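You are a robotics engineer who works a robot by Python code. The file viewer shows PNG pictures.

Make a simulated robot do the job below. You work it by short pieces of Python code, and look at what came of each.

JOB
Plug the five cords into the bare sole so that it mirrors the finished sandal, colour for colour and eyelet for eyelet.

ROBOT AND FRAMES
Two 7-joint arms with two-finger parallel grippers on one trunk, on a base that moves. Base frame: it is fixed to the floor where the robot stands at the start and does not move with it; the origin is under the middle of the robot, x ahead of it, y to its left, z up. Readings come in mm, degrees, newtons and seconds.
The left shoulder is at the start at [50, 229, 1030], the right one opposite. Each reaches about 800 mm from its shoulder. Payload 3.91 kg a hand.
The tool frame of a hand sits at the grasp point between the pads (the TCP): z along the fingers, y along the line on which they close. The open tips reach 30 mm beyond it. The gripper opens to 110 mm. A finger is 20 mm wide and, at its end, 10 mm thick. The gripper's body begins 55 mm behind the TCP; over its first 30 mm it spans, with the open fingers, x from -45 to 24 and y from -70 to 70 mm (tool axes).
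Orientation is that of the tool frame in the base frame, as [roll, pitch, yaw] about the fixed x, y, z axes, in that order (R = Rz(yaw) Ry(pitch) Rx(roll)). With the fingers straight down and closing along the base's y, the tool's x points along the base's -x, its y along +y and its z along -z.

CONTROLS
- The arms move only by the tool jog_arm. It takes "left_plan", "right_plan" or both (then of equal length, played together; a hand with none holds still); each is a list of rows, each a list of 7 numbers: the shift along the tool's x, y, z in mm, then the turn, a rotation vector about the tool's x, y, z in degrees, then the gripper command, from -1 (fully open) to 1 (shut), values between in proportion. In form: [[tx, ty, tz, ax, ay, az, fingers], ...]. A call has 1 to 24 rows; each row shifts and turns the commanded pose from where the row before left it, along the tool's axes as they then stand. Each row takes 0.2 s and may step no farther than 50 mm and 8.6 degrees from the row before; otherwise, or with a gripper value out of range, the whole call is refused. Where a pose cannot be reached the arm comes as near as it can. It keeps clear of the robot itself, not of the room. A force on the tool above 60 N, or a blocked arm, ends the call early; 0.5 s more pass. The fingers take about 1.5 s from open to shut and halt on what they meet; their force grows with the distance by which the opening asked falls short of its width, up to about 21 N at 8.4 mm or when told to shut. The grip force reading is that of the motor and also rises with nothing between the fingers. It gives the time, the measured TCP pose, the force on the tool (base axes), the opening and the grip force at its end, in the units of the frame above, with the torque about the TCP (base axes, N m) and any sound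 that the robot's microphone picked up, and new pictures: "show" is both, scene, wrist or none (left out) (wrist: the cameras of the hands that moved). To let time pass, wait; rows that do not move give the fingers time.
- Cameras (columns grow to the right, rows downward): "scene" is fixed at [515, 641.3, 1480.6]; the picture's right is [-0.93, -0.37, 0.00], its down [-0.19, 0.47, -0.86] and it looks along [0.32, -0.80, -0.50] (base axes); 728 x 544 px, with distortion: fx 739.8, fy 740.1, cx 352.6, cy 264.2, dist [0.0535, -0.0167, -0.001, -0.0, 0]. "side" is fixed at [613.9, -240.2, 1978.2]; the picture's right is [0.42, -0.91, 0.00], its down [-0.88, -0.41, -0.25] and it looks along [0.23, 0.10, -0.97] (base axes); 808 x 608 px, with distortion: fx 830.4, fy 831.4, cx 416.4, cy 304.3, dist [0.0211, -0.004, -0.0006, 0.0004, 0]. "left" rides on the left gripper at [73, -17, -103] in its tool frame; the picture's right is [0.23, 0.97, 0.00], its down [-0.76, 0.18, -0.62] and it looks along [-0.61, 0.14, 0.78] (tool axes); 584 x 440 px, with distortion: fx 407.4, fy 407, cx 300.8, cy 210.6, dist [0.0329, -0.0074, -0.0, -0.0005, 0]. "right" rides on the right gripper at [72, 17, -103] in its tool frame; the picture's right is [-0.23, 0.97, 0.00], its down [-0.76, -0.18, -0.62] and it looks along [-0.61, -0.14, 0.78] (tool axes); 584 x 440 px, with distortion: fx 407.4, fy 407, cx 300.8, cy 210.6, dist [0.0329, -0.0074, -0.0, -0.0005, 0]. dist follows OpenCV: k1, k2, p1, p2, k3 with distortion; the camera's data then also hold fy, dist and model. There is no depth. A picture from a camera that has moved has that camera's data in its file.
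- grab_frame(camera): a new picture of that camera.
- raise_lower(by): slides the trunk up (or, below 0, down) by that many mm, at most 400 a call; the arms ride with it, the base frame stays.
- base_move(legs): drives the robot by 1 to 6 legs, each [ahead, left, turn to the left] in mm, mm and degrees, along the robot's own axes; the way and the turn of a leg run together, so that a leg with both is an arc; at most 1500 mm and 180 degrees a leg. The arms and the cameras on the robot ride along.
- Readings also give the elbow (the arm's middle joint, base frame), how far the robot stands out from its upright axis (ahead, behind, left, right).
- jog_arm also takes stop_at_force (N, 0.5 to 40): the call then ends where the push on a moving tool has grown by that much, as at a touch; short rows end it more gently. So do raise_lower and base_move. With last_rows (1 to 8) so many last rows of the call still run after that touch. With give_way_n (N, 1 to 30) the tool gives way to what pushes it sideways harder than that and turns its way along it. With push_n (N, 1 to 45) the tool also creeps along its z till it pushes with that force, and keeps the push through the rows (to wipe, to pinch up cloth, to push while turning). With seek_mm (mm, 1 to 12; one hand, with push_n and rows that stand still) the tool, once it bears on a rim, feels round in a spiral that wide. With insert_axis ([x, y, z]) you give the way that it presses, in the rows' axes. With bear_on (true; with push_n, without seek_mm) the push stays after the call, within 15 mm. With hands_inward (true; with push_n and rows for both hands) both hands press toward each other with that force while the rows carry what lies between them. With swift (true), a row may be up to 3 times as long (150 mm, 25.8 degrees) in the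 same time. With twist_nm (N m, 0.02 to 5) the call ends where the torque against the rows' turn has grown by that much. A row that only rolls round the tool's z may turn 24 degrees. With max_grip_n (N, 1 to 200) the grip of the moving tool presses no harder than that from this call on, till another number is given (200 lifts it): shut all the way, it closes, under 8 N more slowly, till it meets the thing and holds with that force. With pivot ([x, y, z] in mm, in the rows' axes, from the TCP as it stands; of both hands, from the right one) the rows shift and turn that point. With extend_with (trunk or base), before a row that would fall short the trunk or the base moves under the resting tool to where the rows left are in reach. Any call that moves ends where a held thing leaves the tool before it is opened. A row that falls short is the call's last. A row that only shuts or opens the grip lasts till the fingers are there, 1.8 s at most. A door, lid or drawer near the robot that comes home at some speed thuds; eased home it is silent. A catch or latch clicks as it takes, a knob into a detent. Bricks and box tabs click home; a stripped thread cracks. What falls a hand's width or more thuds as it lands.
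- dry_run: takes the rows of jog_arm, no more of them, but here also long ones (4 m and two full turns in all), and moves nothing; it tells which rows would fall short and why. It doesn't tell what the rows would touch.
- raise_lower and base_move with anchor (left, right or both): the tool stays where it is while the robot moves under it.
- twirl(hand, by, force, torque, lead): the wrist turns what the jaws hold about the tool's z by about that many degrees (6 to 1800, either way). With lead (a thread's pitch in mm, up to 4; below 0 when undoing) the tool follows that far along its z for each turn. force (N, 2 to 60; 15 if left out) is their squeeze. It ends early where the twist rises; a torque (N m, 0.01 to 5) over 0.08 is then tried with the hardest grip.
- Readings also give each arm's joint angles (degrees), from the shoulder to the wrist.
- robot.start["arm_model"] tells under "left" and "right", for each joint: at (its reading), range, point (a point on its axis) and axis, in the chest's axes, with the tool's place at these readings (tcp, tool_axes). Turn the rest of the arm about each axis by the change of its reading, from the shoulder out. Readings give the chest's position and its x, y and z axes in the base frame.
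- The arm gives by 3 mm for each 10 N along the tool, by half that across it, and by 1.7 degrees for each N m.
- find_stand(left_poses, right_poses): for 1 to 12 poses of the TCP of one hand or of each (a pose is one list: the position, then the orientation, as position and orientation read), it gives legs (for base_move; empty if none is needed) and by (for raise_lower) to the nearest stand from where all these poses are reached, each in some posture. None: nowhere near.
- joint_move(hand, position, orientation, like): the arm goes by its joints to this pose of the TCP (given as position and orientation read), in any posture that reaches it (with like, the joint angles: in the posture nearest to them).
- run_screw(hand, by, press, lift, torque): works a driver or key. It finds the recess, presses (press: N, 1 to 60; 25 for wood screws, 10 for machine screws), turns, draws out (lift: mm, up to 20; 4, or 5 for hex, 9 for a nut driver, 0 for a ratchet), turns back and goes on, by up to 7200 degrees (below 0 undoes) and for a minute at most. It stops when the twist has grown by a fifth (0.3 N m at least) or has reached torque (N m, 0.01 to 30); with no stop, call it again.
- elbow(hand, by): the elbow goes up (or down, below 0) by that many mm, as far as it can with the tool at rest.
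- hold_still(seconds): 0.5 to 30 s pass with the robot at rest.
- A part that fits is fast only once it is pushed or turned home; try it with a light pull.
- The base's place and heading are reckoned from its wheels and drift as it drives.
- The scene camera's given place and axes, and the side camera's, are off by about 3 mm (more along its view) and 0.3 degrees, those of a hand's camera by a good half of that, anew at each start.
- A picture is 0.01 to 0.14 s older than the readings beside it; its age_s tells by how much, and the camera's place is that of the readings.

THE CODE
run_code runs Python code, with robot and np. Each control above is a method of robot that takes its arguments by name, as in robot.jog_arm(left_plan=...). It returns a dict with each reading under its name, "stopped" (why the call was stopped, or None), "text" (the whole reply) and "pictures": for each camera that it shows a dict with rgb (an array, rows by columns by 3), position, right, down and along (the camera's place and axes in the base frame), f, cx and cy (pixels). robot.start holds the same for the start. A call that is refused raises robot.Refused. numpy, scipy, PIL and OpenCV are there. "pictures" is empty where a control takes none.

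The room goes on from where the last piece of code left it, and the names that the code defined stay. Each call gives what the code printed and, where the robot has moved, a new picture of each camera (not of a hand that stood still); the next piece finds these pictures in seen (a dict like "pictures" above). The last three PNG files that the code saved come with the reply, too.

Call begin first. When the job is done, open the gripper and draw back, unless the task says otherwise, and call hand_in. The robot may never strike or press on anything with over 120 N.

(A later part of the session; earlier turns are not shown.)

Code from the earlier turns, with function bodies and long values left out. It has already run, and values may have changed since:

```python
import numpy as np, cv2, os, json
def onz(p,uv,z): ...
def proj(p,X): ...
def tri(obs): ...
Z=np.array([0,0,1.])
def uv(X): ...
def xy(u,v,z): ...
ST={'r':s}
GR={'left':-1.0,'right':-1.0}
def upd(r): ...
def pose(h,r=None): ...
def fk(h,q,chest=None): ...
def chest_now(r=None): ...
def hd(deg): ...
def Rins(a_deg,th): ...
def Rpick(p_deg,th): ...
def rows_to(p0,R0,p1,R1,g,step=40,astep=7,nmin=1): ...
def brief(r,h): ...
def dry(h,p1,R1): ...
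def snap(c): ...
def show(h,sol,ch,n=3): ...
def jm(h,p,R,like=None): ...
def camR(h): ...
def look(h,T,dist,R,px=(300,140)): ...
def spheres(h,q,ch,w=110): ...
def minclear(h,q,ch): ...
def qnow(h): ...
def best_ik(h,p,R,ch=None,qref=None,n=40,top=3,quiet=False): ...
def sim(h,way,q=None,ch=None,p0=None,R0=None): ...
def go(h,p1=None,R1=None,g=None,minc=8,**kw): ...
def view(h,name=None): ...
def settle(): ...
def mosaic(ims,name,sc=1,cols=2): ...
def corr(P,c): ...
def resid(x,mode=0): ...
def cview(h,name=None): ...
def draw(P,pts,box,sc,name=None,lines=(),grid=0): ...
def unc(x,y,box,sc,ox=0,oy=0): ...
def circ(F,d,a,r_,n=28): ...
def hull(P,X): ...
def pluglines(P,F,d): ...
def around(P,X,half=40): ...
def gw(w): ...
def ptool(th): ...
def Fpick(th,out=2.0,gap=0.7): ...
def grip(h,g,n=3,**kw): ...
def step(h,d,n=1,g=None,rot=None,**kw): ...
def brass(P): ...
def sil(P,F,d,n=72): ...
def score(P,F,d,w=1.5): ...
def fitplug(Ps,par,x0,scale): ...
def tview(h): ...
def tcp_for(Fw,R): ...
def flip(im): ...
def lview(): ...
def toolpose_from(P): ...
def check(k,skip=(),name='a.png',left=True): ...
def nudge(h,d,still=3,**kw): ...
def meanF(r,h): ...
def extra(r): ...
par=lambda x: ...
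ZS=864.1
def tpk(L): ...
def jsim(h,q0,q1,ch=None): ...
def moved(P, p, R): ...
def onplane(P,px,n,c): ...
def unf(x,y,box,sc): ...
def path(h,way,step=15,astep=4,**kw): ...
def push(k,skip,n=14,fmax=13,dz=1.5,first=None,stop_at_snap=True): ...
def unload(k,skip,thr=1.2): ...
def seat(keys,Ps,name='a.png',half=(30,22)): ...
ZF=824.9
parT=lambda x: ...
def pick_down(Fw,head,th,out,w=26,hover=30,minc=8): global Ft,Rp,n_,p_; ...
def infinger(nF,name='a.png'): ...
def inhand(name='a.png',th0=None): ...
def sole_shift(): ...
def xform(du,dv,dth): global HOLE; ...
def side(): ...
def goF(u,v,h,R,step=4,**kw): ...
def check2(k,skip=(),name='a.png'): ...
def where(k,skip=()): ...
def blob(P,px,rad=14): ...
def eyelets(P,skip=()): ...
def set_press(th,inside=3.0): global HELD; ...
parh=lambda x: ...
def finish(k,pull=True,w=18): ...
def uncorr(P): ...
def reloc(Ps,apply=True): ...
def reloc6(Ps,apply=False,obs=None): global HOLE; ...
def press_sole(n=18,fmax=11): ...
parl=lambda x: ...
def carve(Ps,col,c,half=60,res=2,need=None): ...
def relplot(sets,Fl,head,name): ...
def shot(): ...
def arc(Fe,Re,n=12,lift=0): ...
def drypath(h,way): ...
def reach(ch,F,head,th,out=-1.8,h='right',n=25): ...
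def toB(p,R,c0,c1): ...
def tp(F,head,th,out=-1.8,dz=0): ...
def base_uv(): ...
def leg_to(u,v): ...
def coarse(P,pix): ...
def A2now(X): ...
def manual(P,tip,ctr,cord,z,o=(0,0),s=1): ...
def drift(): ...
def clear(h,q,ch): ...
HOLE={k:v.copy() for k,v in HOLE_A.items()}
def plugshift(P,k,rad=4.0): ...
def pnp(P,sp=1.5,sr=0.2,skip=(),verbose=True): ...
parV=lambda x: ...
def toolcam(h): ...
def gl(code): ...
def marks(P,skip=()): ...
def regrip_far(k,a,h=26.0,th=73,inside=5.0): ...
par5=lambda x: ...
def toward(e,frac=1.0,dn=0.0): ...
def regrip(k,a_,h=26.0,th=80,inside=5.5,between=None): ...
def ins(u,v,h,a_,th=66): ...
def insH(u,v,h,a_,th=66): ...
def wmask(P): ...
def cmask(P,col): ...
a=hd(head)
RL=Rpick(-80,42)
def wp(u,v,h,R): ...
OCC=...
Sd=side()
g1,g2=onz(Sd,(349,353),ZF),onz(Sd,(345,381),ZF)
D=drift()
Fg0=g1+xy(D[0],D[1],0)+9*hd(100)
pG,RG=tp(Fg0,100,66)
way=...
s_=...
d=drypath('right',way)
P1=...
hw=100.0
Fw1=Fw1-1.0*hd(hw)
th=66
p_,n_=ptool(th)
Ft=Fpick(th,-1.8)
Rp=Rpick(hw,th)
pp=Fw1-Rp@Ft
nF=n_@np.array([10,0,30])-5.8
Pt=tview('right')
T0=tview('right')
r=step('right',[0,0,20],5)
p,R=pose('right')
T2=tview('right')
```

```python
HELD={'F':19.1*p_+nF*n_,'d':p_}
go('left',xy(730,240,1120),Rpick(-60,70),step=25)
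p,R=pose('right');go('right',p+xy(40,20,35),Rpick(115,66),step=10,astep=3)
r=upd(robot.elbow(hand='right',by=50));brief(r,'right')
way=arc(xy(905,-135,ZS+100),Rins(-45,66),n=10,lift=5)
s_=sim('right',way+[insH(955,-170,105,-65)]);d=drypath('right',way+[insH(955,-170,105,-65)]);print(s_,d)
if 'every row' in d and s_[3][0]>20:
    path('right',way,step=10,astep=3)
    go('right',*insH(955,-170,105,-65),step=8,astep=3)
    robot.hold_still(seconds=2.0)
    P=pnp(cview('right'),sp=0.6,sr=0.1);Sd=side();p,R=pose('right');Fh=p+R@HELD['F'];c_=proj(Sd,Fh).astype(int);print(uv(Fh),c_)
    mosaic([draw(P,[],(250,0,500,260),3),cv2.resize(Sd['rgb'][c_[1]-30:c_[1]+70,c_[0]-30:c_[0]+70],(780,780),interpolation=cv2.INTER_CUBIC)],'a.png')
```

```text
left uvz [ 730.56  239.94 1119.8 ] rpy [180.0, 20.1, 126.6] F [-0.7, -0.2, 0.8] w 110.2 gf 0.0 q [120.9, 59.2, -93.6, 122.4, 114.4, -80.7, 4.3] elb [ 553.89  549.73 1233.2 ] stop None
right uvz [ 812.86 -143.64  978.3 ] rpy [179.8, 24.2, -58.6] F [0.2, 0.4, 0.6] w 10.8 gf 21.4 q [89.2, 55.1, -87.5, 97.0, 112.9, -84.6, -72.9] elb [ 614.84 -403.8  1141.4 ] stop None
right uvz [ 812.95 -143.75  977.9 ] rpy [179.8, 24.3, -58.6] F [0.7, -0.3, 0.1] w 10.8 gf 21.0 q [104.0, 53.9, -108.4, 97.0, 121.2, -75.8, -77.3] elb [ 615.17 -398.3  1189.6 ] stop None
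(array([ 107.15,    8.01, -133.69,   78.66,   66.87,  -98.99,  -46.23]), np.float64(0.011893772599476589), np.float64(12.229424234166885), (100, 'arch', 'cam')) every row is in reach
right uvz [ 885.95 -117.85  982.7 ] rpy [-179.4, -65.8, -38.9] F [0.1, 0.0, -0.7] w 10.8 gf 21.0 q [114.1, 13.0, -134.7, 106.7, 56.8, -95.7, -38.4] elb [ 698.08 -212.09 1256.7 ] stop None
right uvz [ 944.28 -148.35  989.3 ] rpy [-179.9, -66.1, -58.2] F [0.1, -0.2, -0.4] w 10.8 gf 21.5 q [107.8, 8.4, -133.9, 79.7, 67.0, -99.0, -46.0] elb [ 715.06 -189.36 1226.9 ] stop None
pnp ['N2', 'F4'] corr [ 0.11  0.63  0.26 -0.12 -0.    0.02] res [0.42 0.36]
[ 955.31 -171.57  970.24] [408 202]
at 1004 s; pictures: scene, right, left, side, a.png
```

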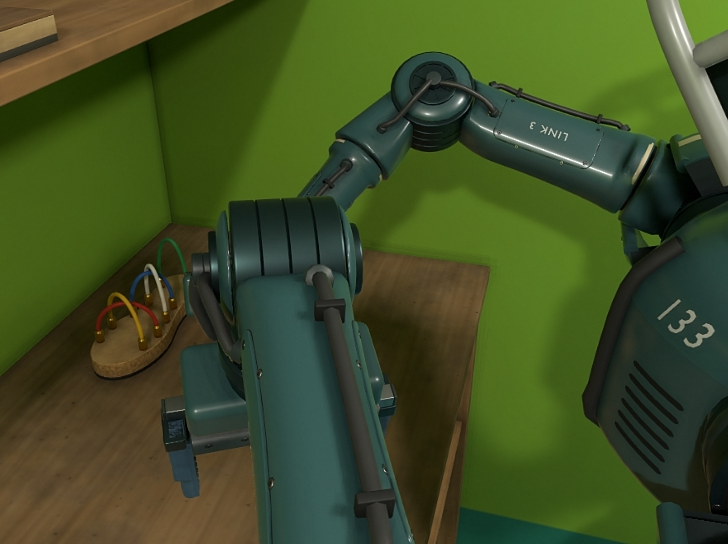

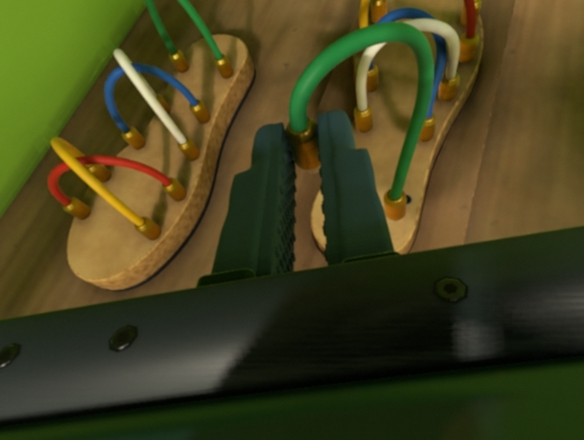

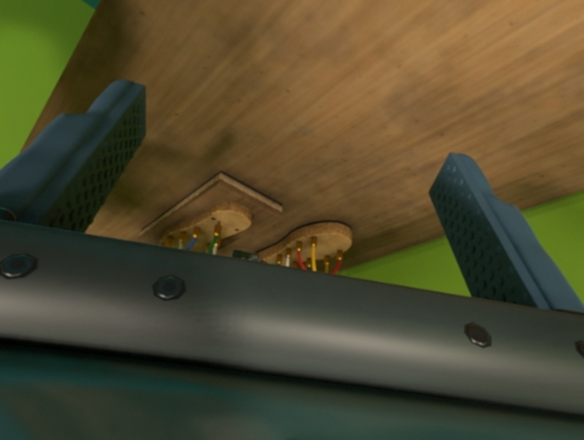

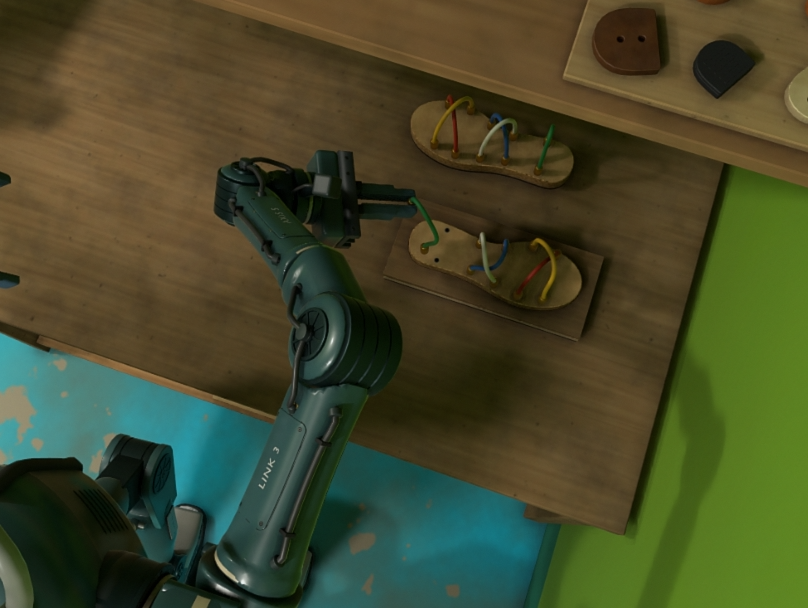

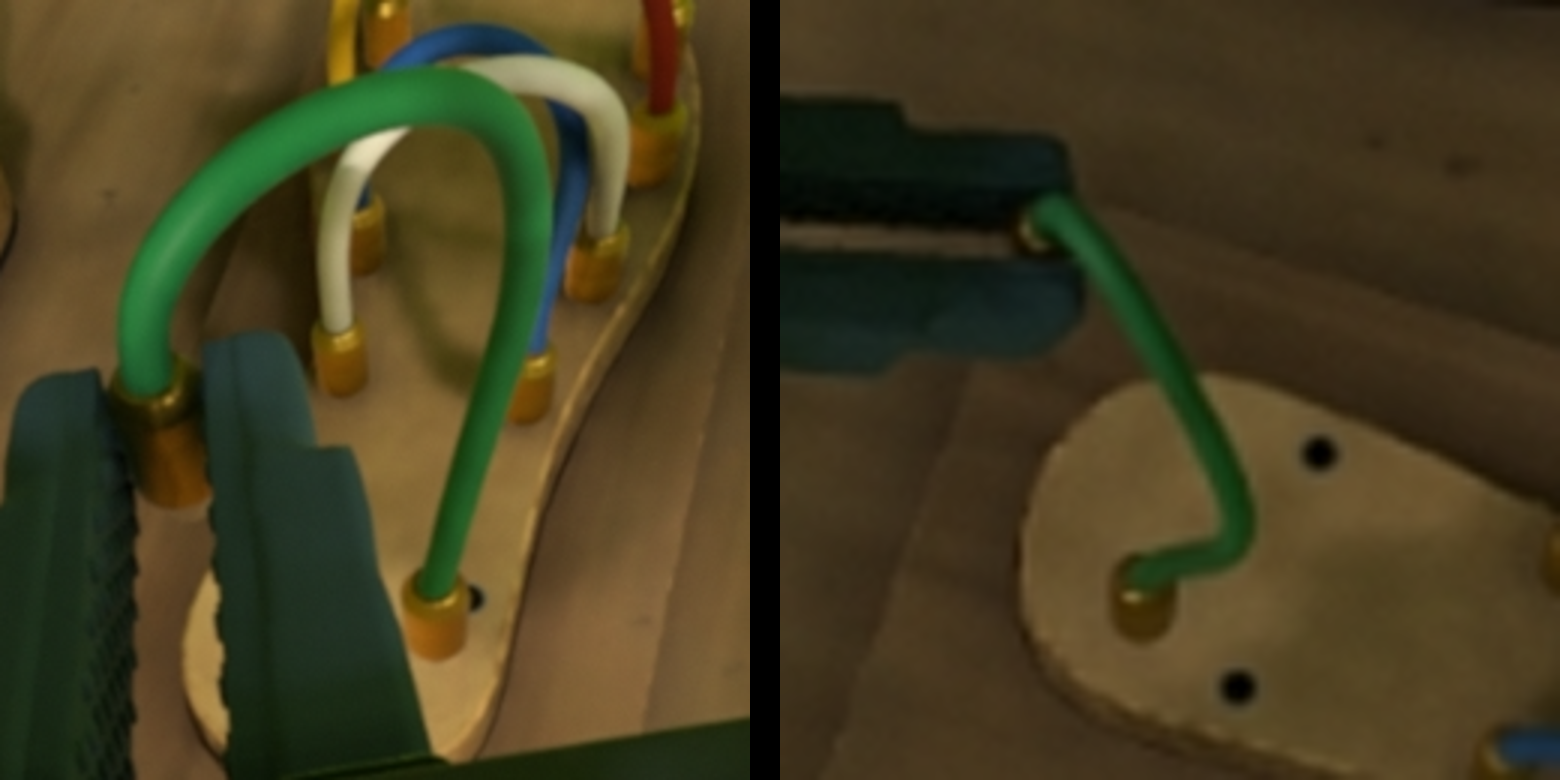

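```python
import inspect
print(pose('right')); print(HELD, OCC, a)
```

```text
(array([955. , -40.5, 989.3]), array([[ 0.21, -0.85,  0.48],
       [-0.34, -0.53, -0.78],
       [ 0.91, -0.  , -0.41]]))
{'F': array([-7.01,  0.  , 31.22]), 'd': array([-0.91,  0.  ,  0.41])} ('f1', 'n2', 'f2', 'n1', 'f3', 'n4', 'f4', 'n3') [-0.44  0.9   0.  ]
at 1004 s; pictures: none, as the robot has not moved
```

```python
S1=snap('scene');S2=side();PR=cview('right')
c0=xy(945,-200,ZS+40)
mosaic([draw(S1,[],around(S1,c0,90),4),draw(S2,[],around(S2,c0,90),4),draw(PR,[],(0,0,584,440),1.25)],'a.png',cols=2)
```

```text
at 1004 s; pictures: a.png
```

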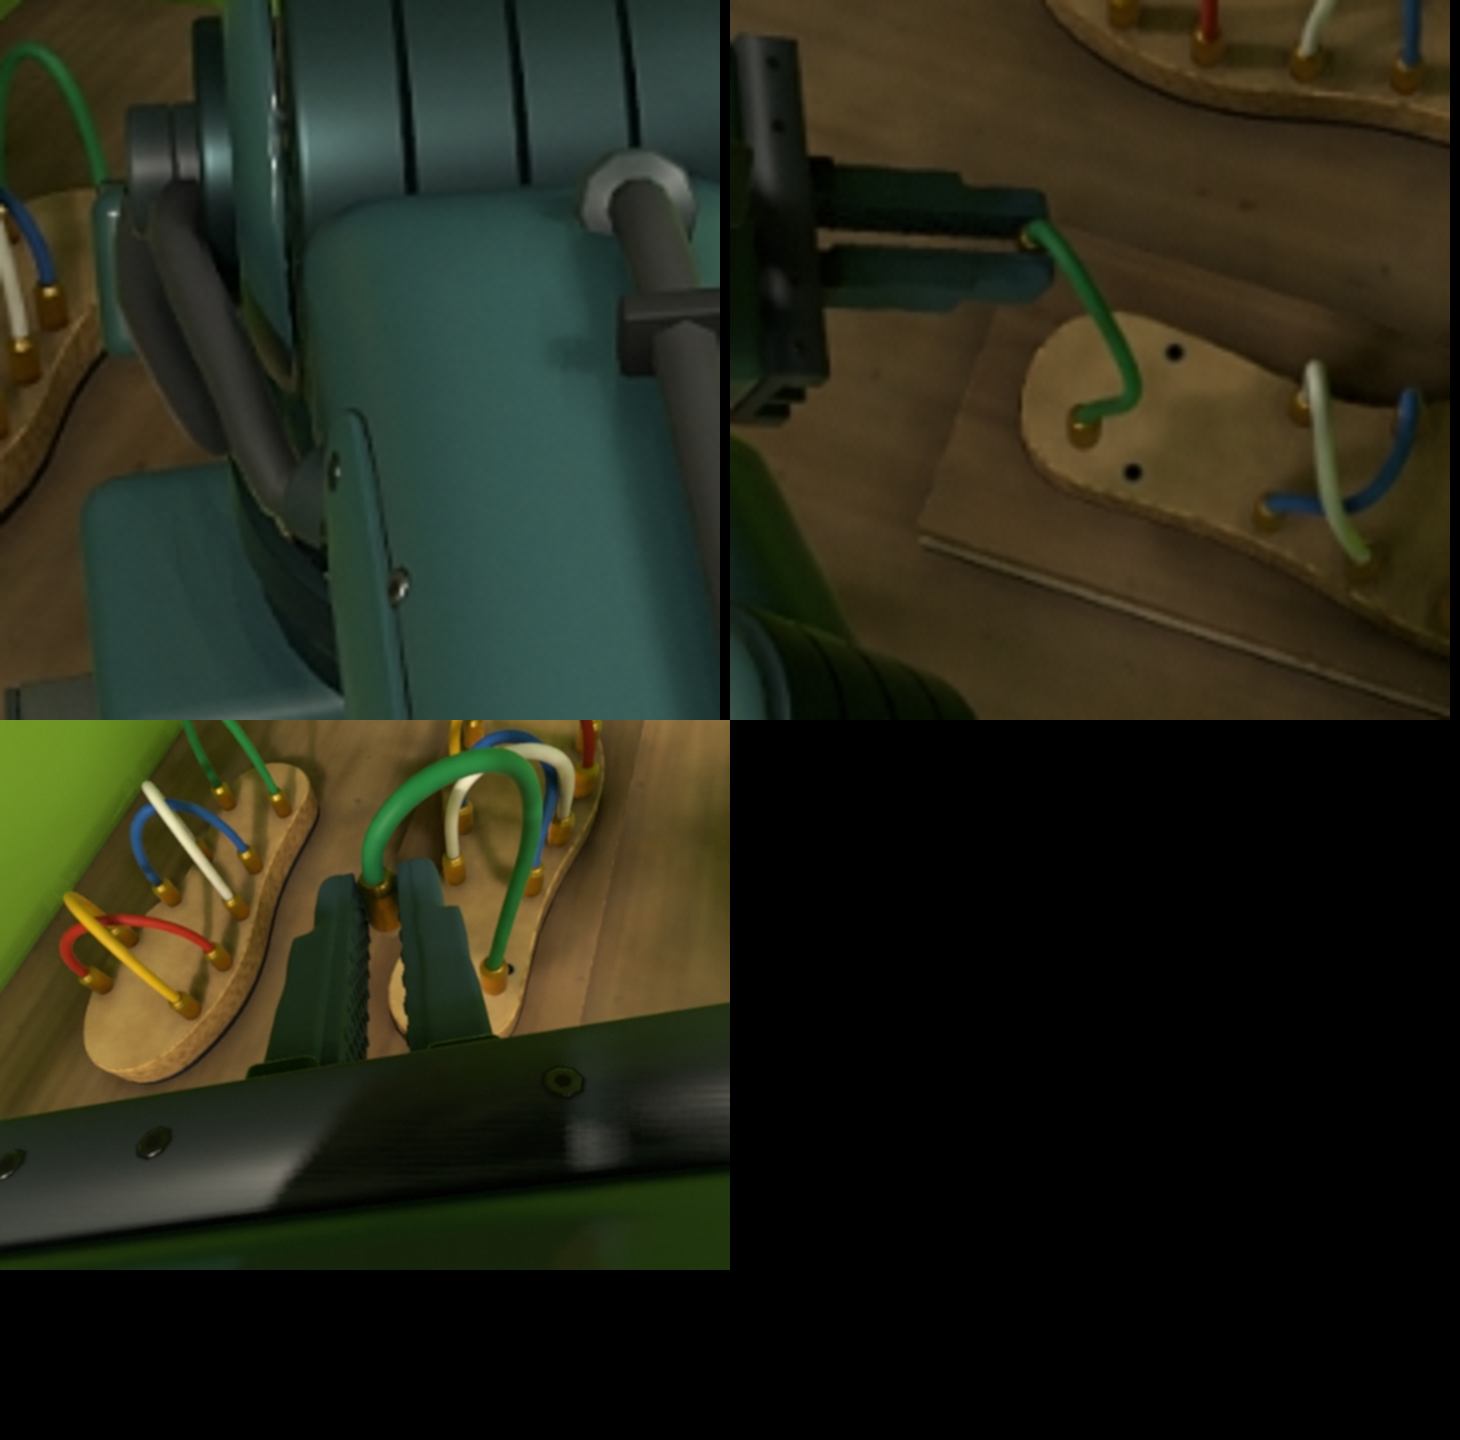

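```python
b=around(S2,c0,90)
PRp=pnp(PR,sp=0.6,sr=0.12,skip=OCC)
X=tri([(S2,(b[0]+(1084-730)/4,b[1]+428/4)),(PRp,(494/1.25,(978-720)/1.25))]) if len(inspect.signature(tri).parameters)==1 else None
print(X)
```

```text
pnp ['N2', 'F4'] corr [ 0.12  0.49  0.17 -0.13  0.01  0.02] res [0.23 0.27]
(array([947.55, -95.4 , 878.26]), np.float64(0.540266050408885))
at 1004 s; pictures: none, as the robot has not moved
```

```python
print(uv(X[0]))
p,R=pose('right');print(uv(p+R@HELD['F']), qnow('right'))
L=snap('left')
mosaic([draw(PRp,[],around(PRp,X[0],40),9),draw(S2,[],around(S2,X[0],30),12),draw(L,[],(0,0,584,440),1.25)],'a.png',cols=2)
```

```text
[ 930.66 -202.05  878.26]
[ 955.31 -171.57  970.24] [ 107.8    8.4 -133.9   79.7   67.   -99.   -46. ]
at 1004 s; pictures: a.png
```

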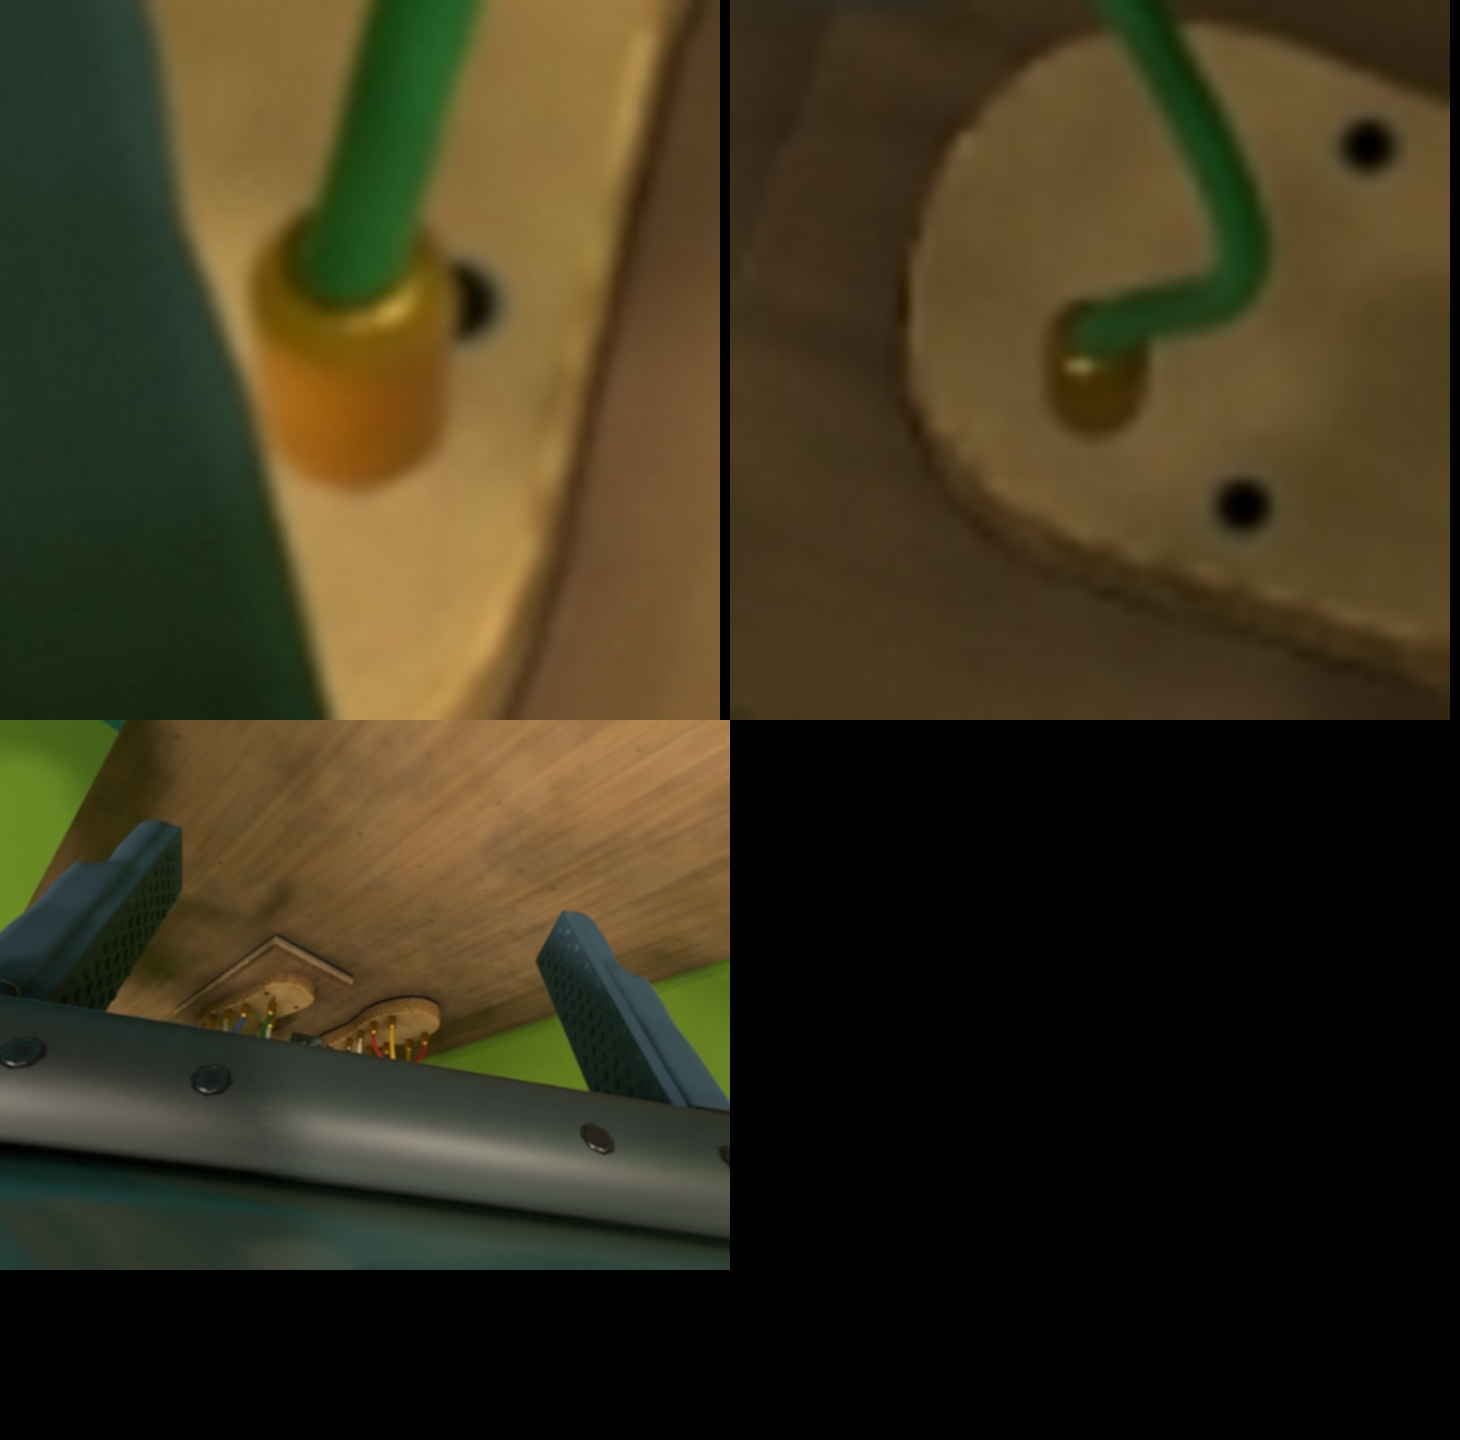

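```python
Lc=cview('left')
ring=lambda Q,X:[(a_,b_) for a_,b_ in zip(proj(Q,circ(X,Z,0,3.3,16)),np.roll(proj(Q,circ(X,Z,0,3.3,16)),1,0))]
Ls=ring(Lc,HOLE['f5'])+ring(Lc,HOLE['n5'])+pluglines(Lc,X[0]-[0,0,9.5],-Z)+pluglines(Lc,HOLE['n4'],-Z)
mosaic([flip(draw(Lc,[],around(Lc,X[0],30),14)),flip(draw(Lc,[],around(Lc,X[0],30),14,lines=Ls))],'a.png',cols=2)
```

```text
at 1004 s; pictures: a.png
```

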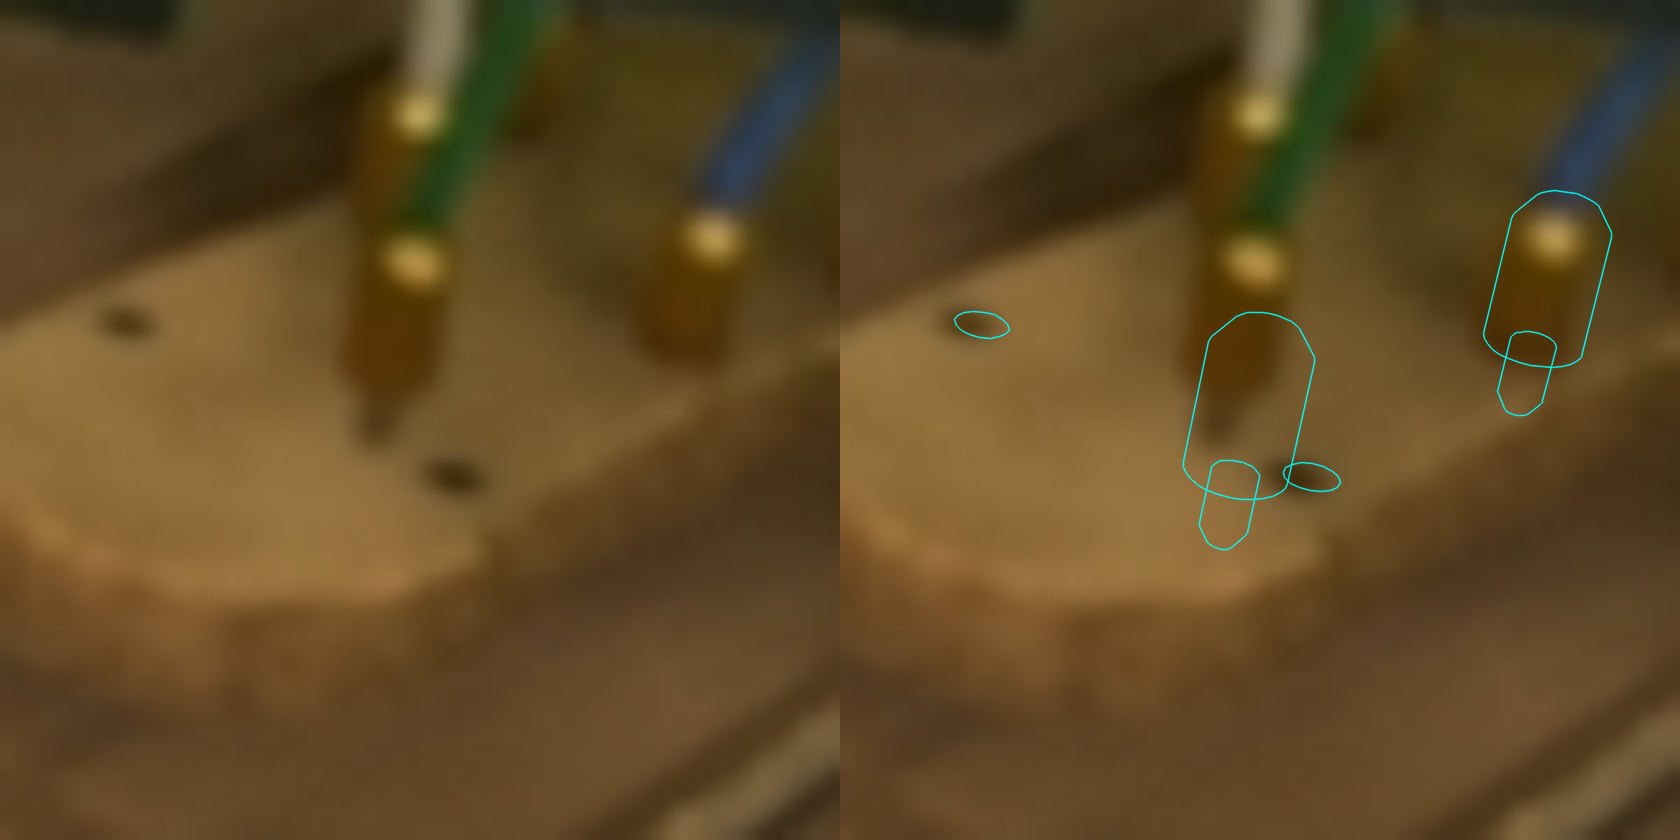

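```python
aa=-72
path('right',arc(xy(962.5,-171,ZS+107),Rins(aa,66),n=4),step=4,astep=2)
ims=[]
def look2():
    P=cview('right');Sd=side()
    ims.append(draw(P,[],(270,20,530,300),1.8));ims.append(draw(Sd,[],around(Sd,xy(950,-205,ZS+25),63),4))
look2()
for (u_,v_,h_) in [(962.5,-171,98),(966,-180,86)]:
    r=goF(u_,v_,h_,Rins(aa,66),step=3);look2();print(uv(ST['r']['right_force']))
mosaic(ims,'a.png',cols=2)
```

```text
right uvz [ 952.9  -147.72  989.2 ] rpy [-179.9, -65.8, -65.6] F [0.9, -0.1, 0.6] w 10.8 gf 21.4 q [104.6, 5.1, -132.8, 68.8, 70.3, -102.2, -48.3] elb [ 718.66 -172.77 1209.6 ] stop None
[ 0.62  0.13 -1.3 ]
[ 0.55  0.44 -0.9 ]
at 1008 s; pictures: scene, right, side, a.png
```

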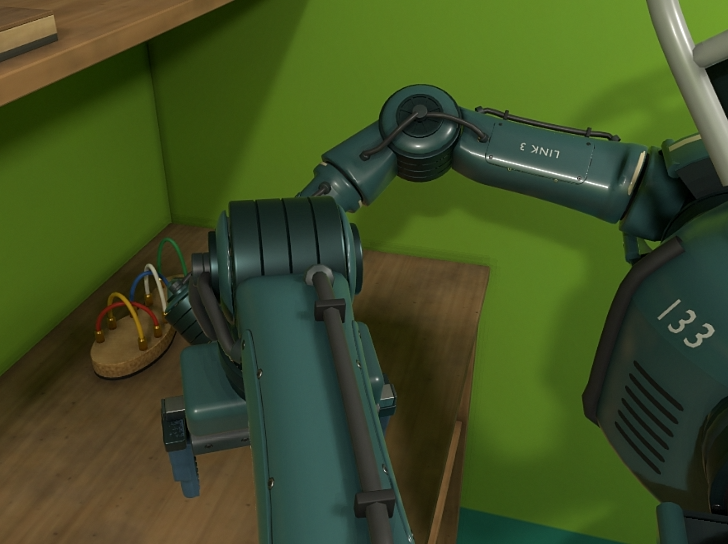

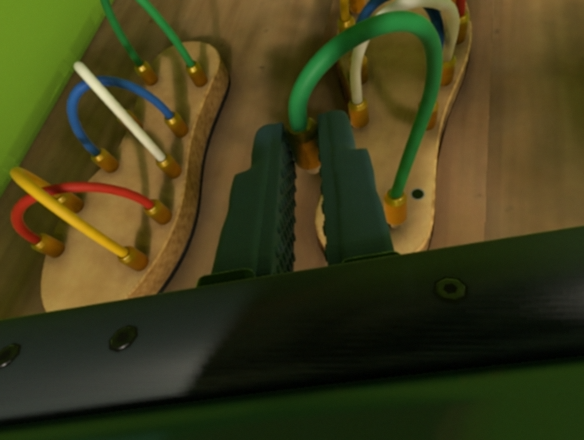

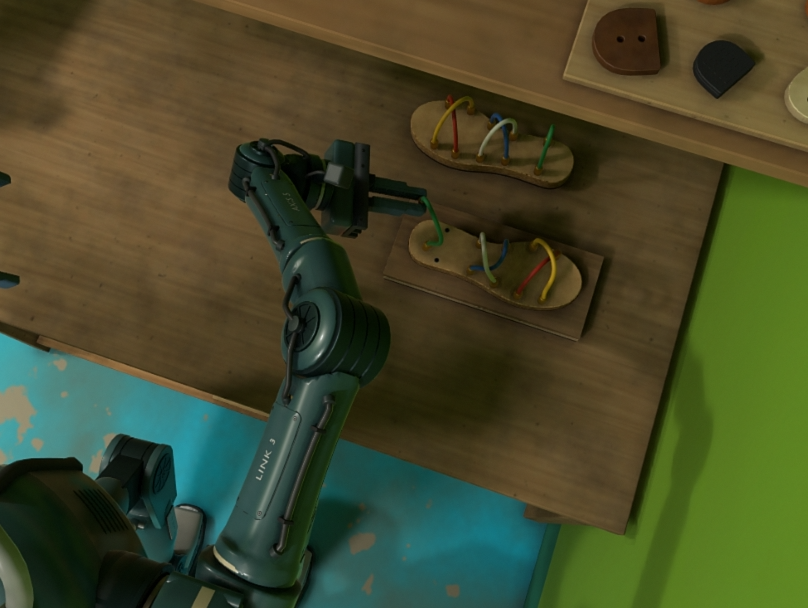

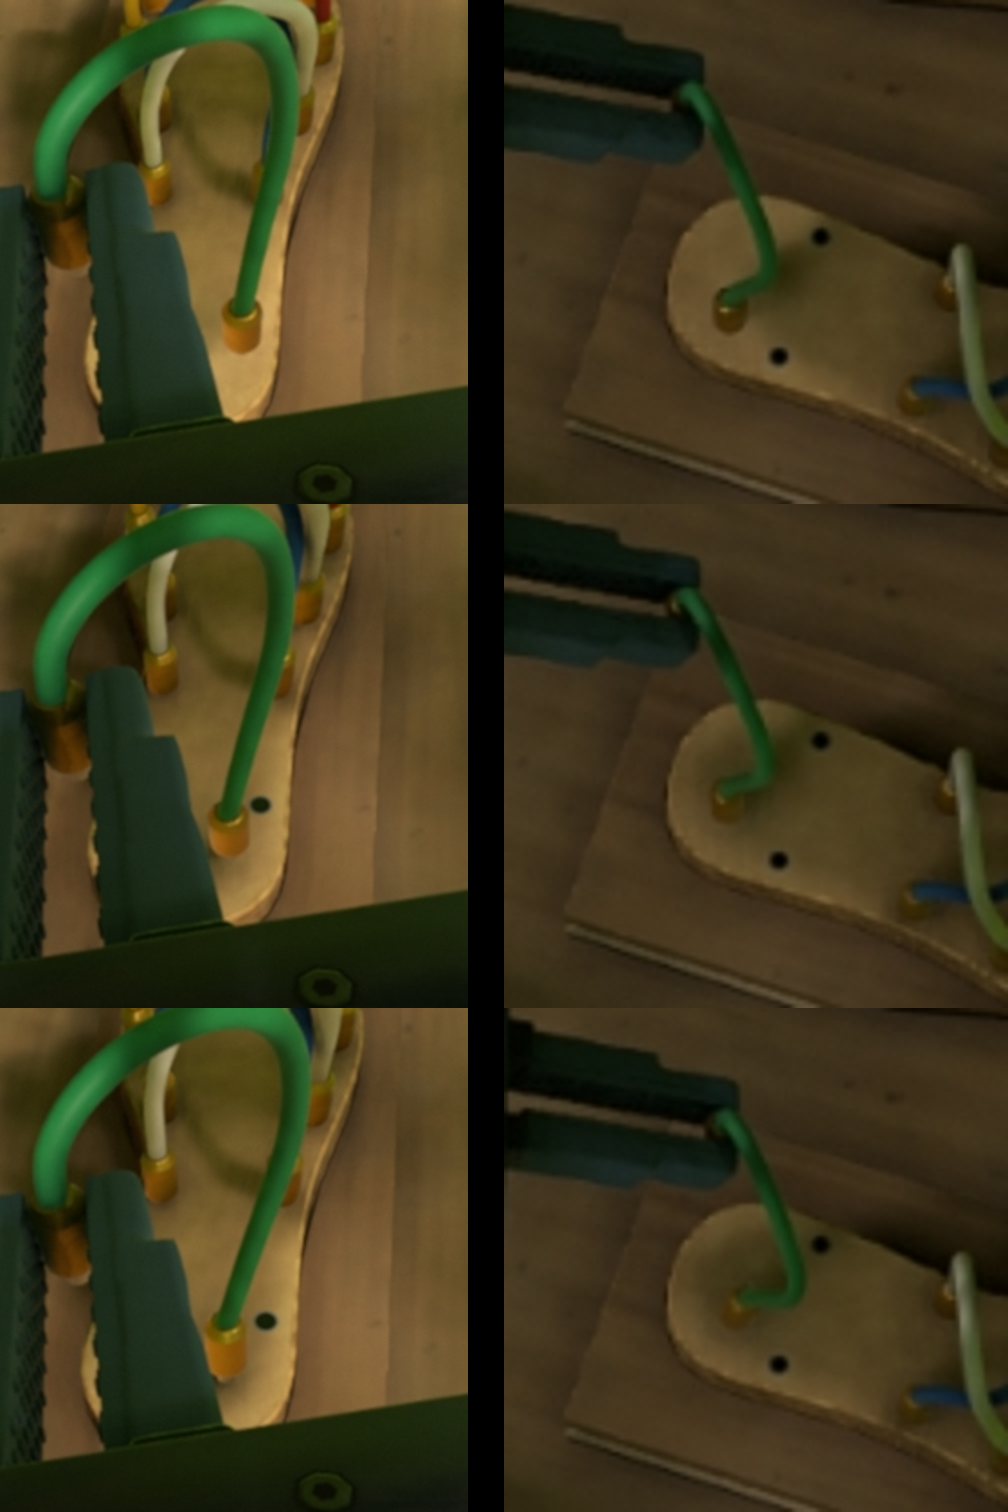

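```python
ims=[]
for (u_,v_,h_) in [(970,-192,72),(973,-204,58),(974.9,-213,44)]:
    r=goF(u_,v_,h_,Rins(aa,66),step=3);look2();print(uv(ST['r']['right_force']),qnow('right'))
mosaic(ims,'a.png',cols=2)
```

```text
[-0.89  0.1   0.  ] [  98.9    7.2 -132.1   66.    65.2 -100.   -48.2]
[ 0.08 -0.21 -0.1 ] [  97.5    8.  -132.7   64.9   64.1  -98.5  -48.2]
[-0.21 -0.08 -0.2 ] [  93.6    9.8 -129.8   63.8   59.   -99.1  -48.4]
at 1013 s; pictures: scene, right, side, a.png
```

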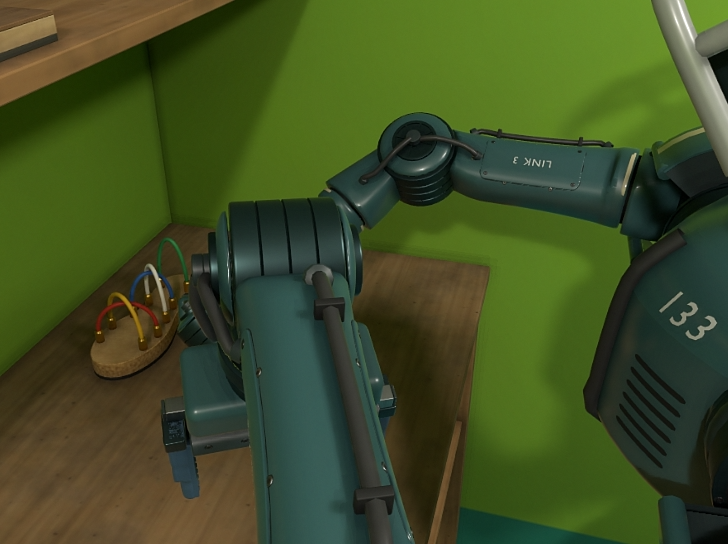

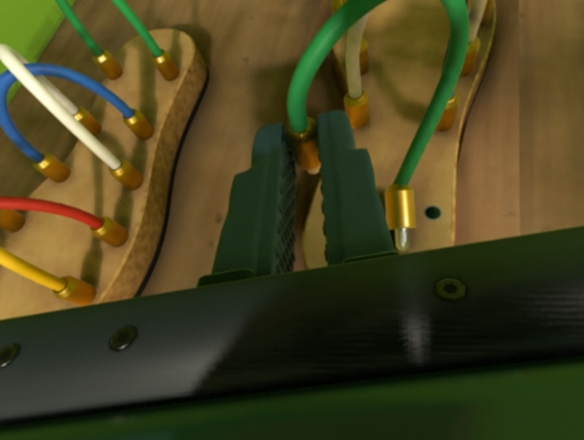

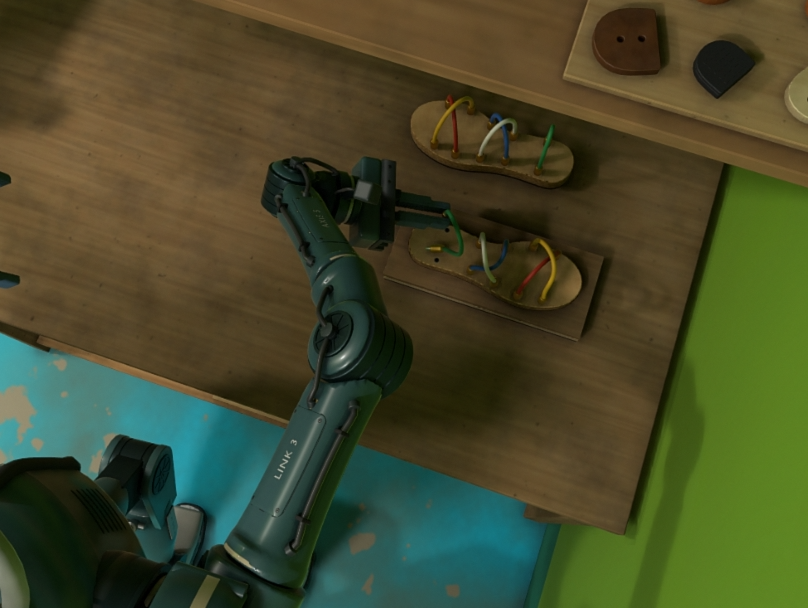

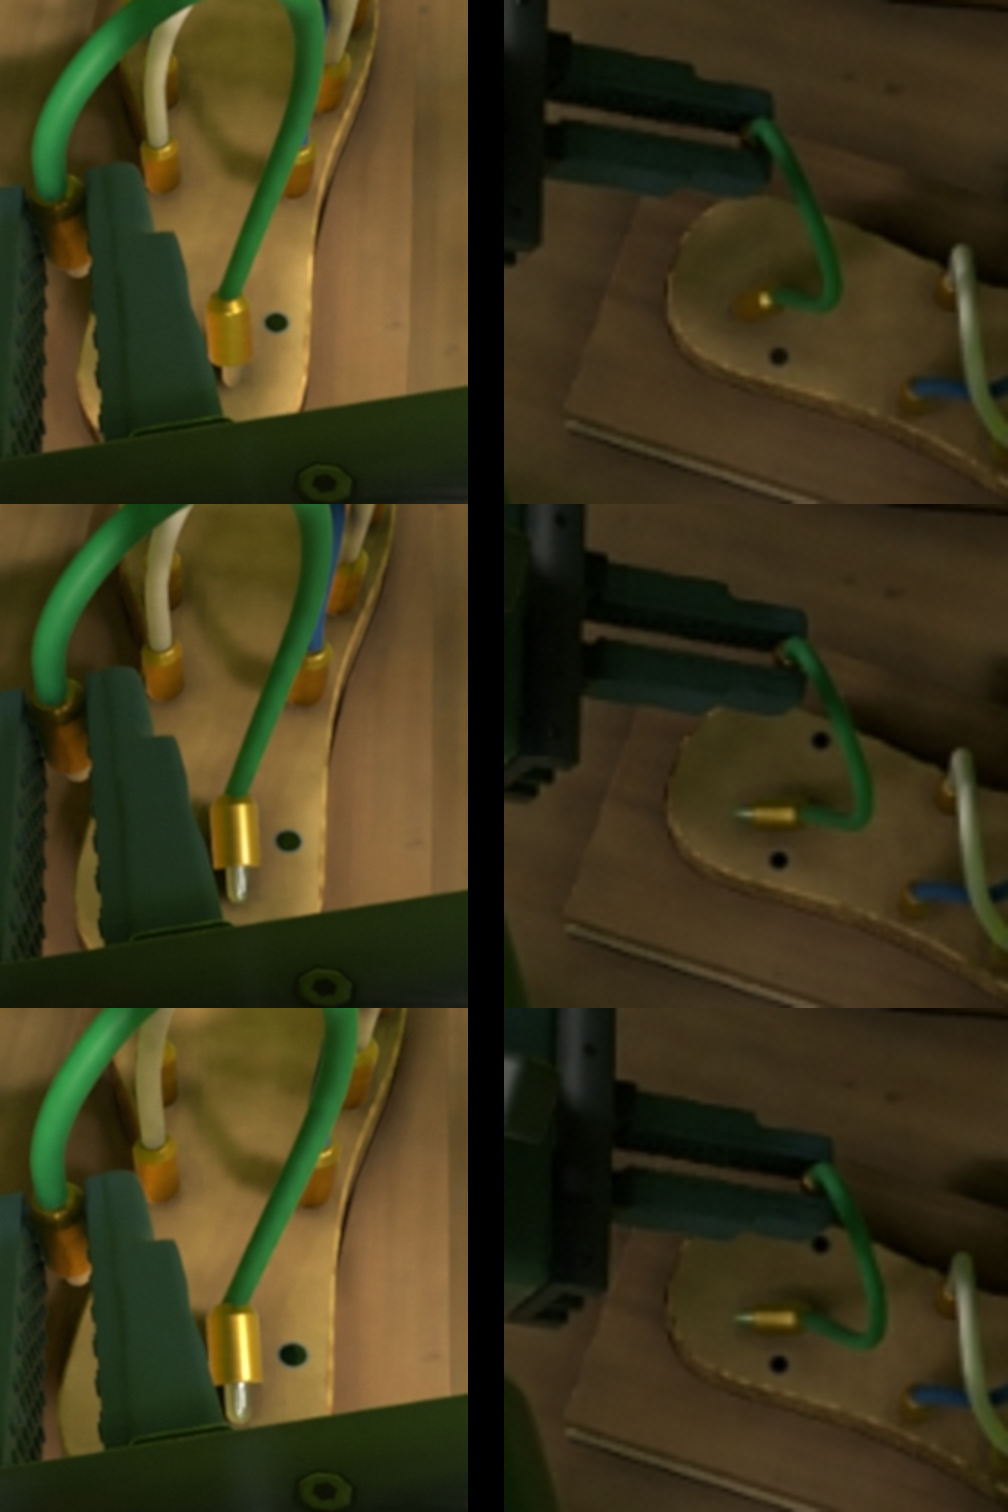

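```python
ims=[]
for (u_,v_,h_) in [(974.9,-215.6,31),(974.9,-215.6,20)]:
    r=goF(u_,v_,h_,Rins(aa,66),step=3);look2();print(uv(ST['r']['right_force']),qnow('right'))
mosaic(ims,'b.png',cols=2)
e,P=check2('f5',OCC)
```

```text
[-0.2   0.02  1.  ] [  92.1    9.8 -129.8   62.5   58.6  -97.9  -48.2]
[-0.65  0.48  0.4 ] [  90.6    9.3 -130.    61.2   57.8  -97.1  -47.6]
pnp ['n5', 'F4'] corr [-1.28  0.56  0.55 -0.06 -0.06 -0.01] res [0.06 0.52]
tip-hole uvz [ 1.78  1.51 10.66] axis [ 0.  0. -1.]
at 1016 s; pictures: scene, right, side, b.png, a.png
```

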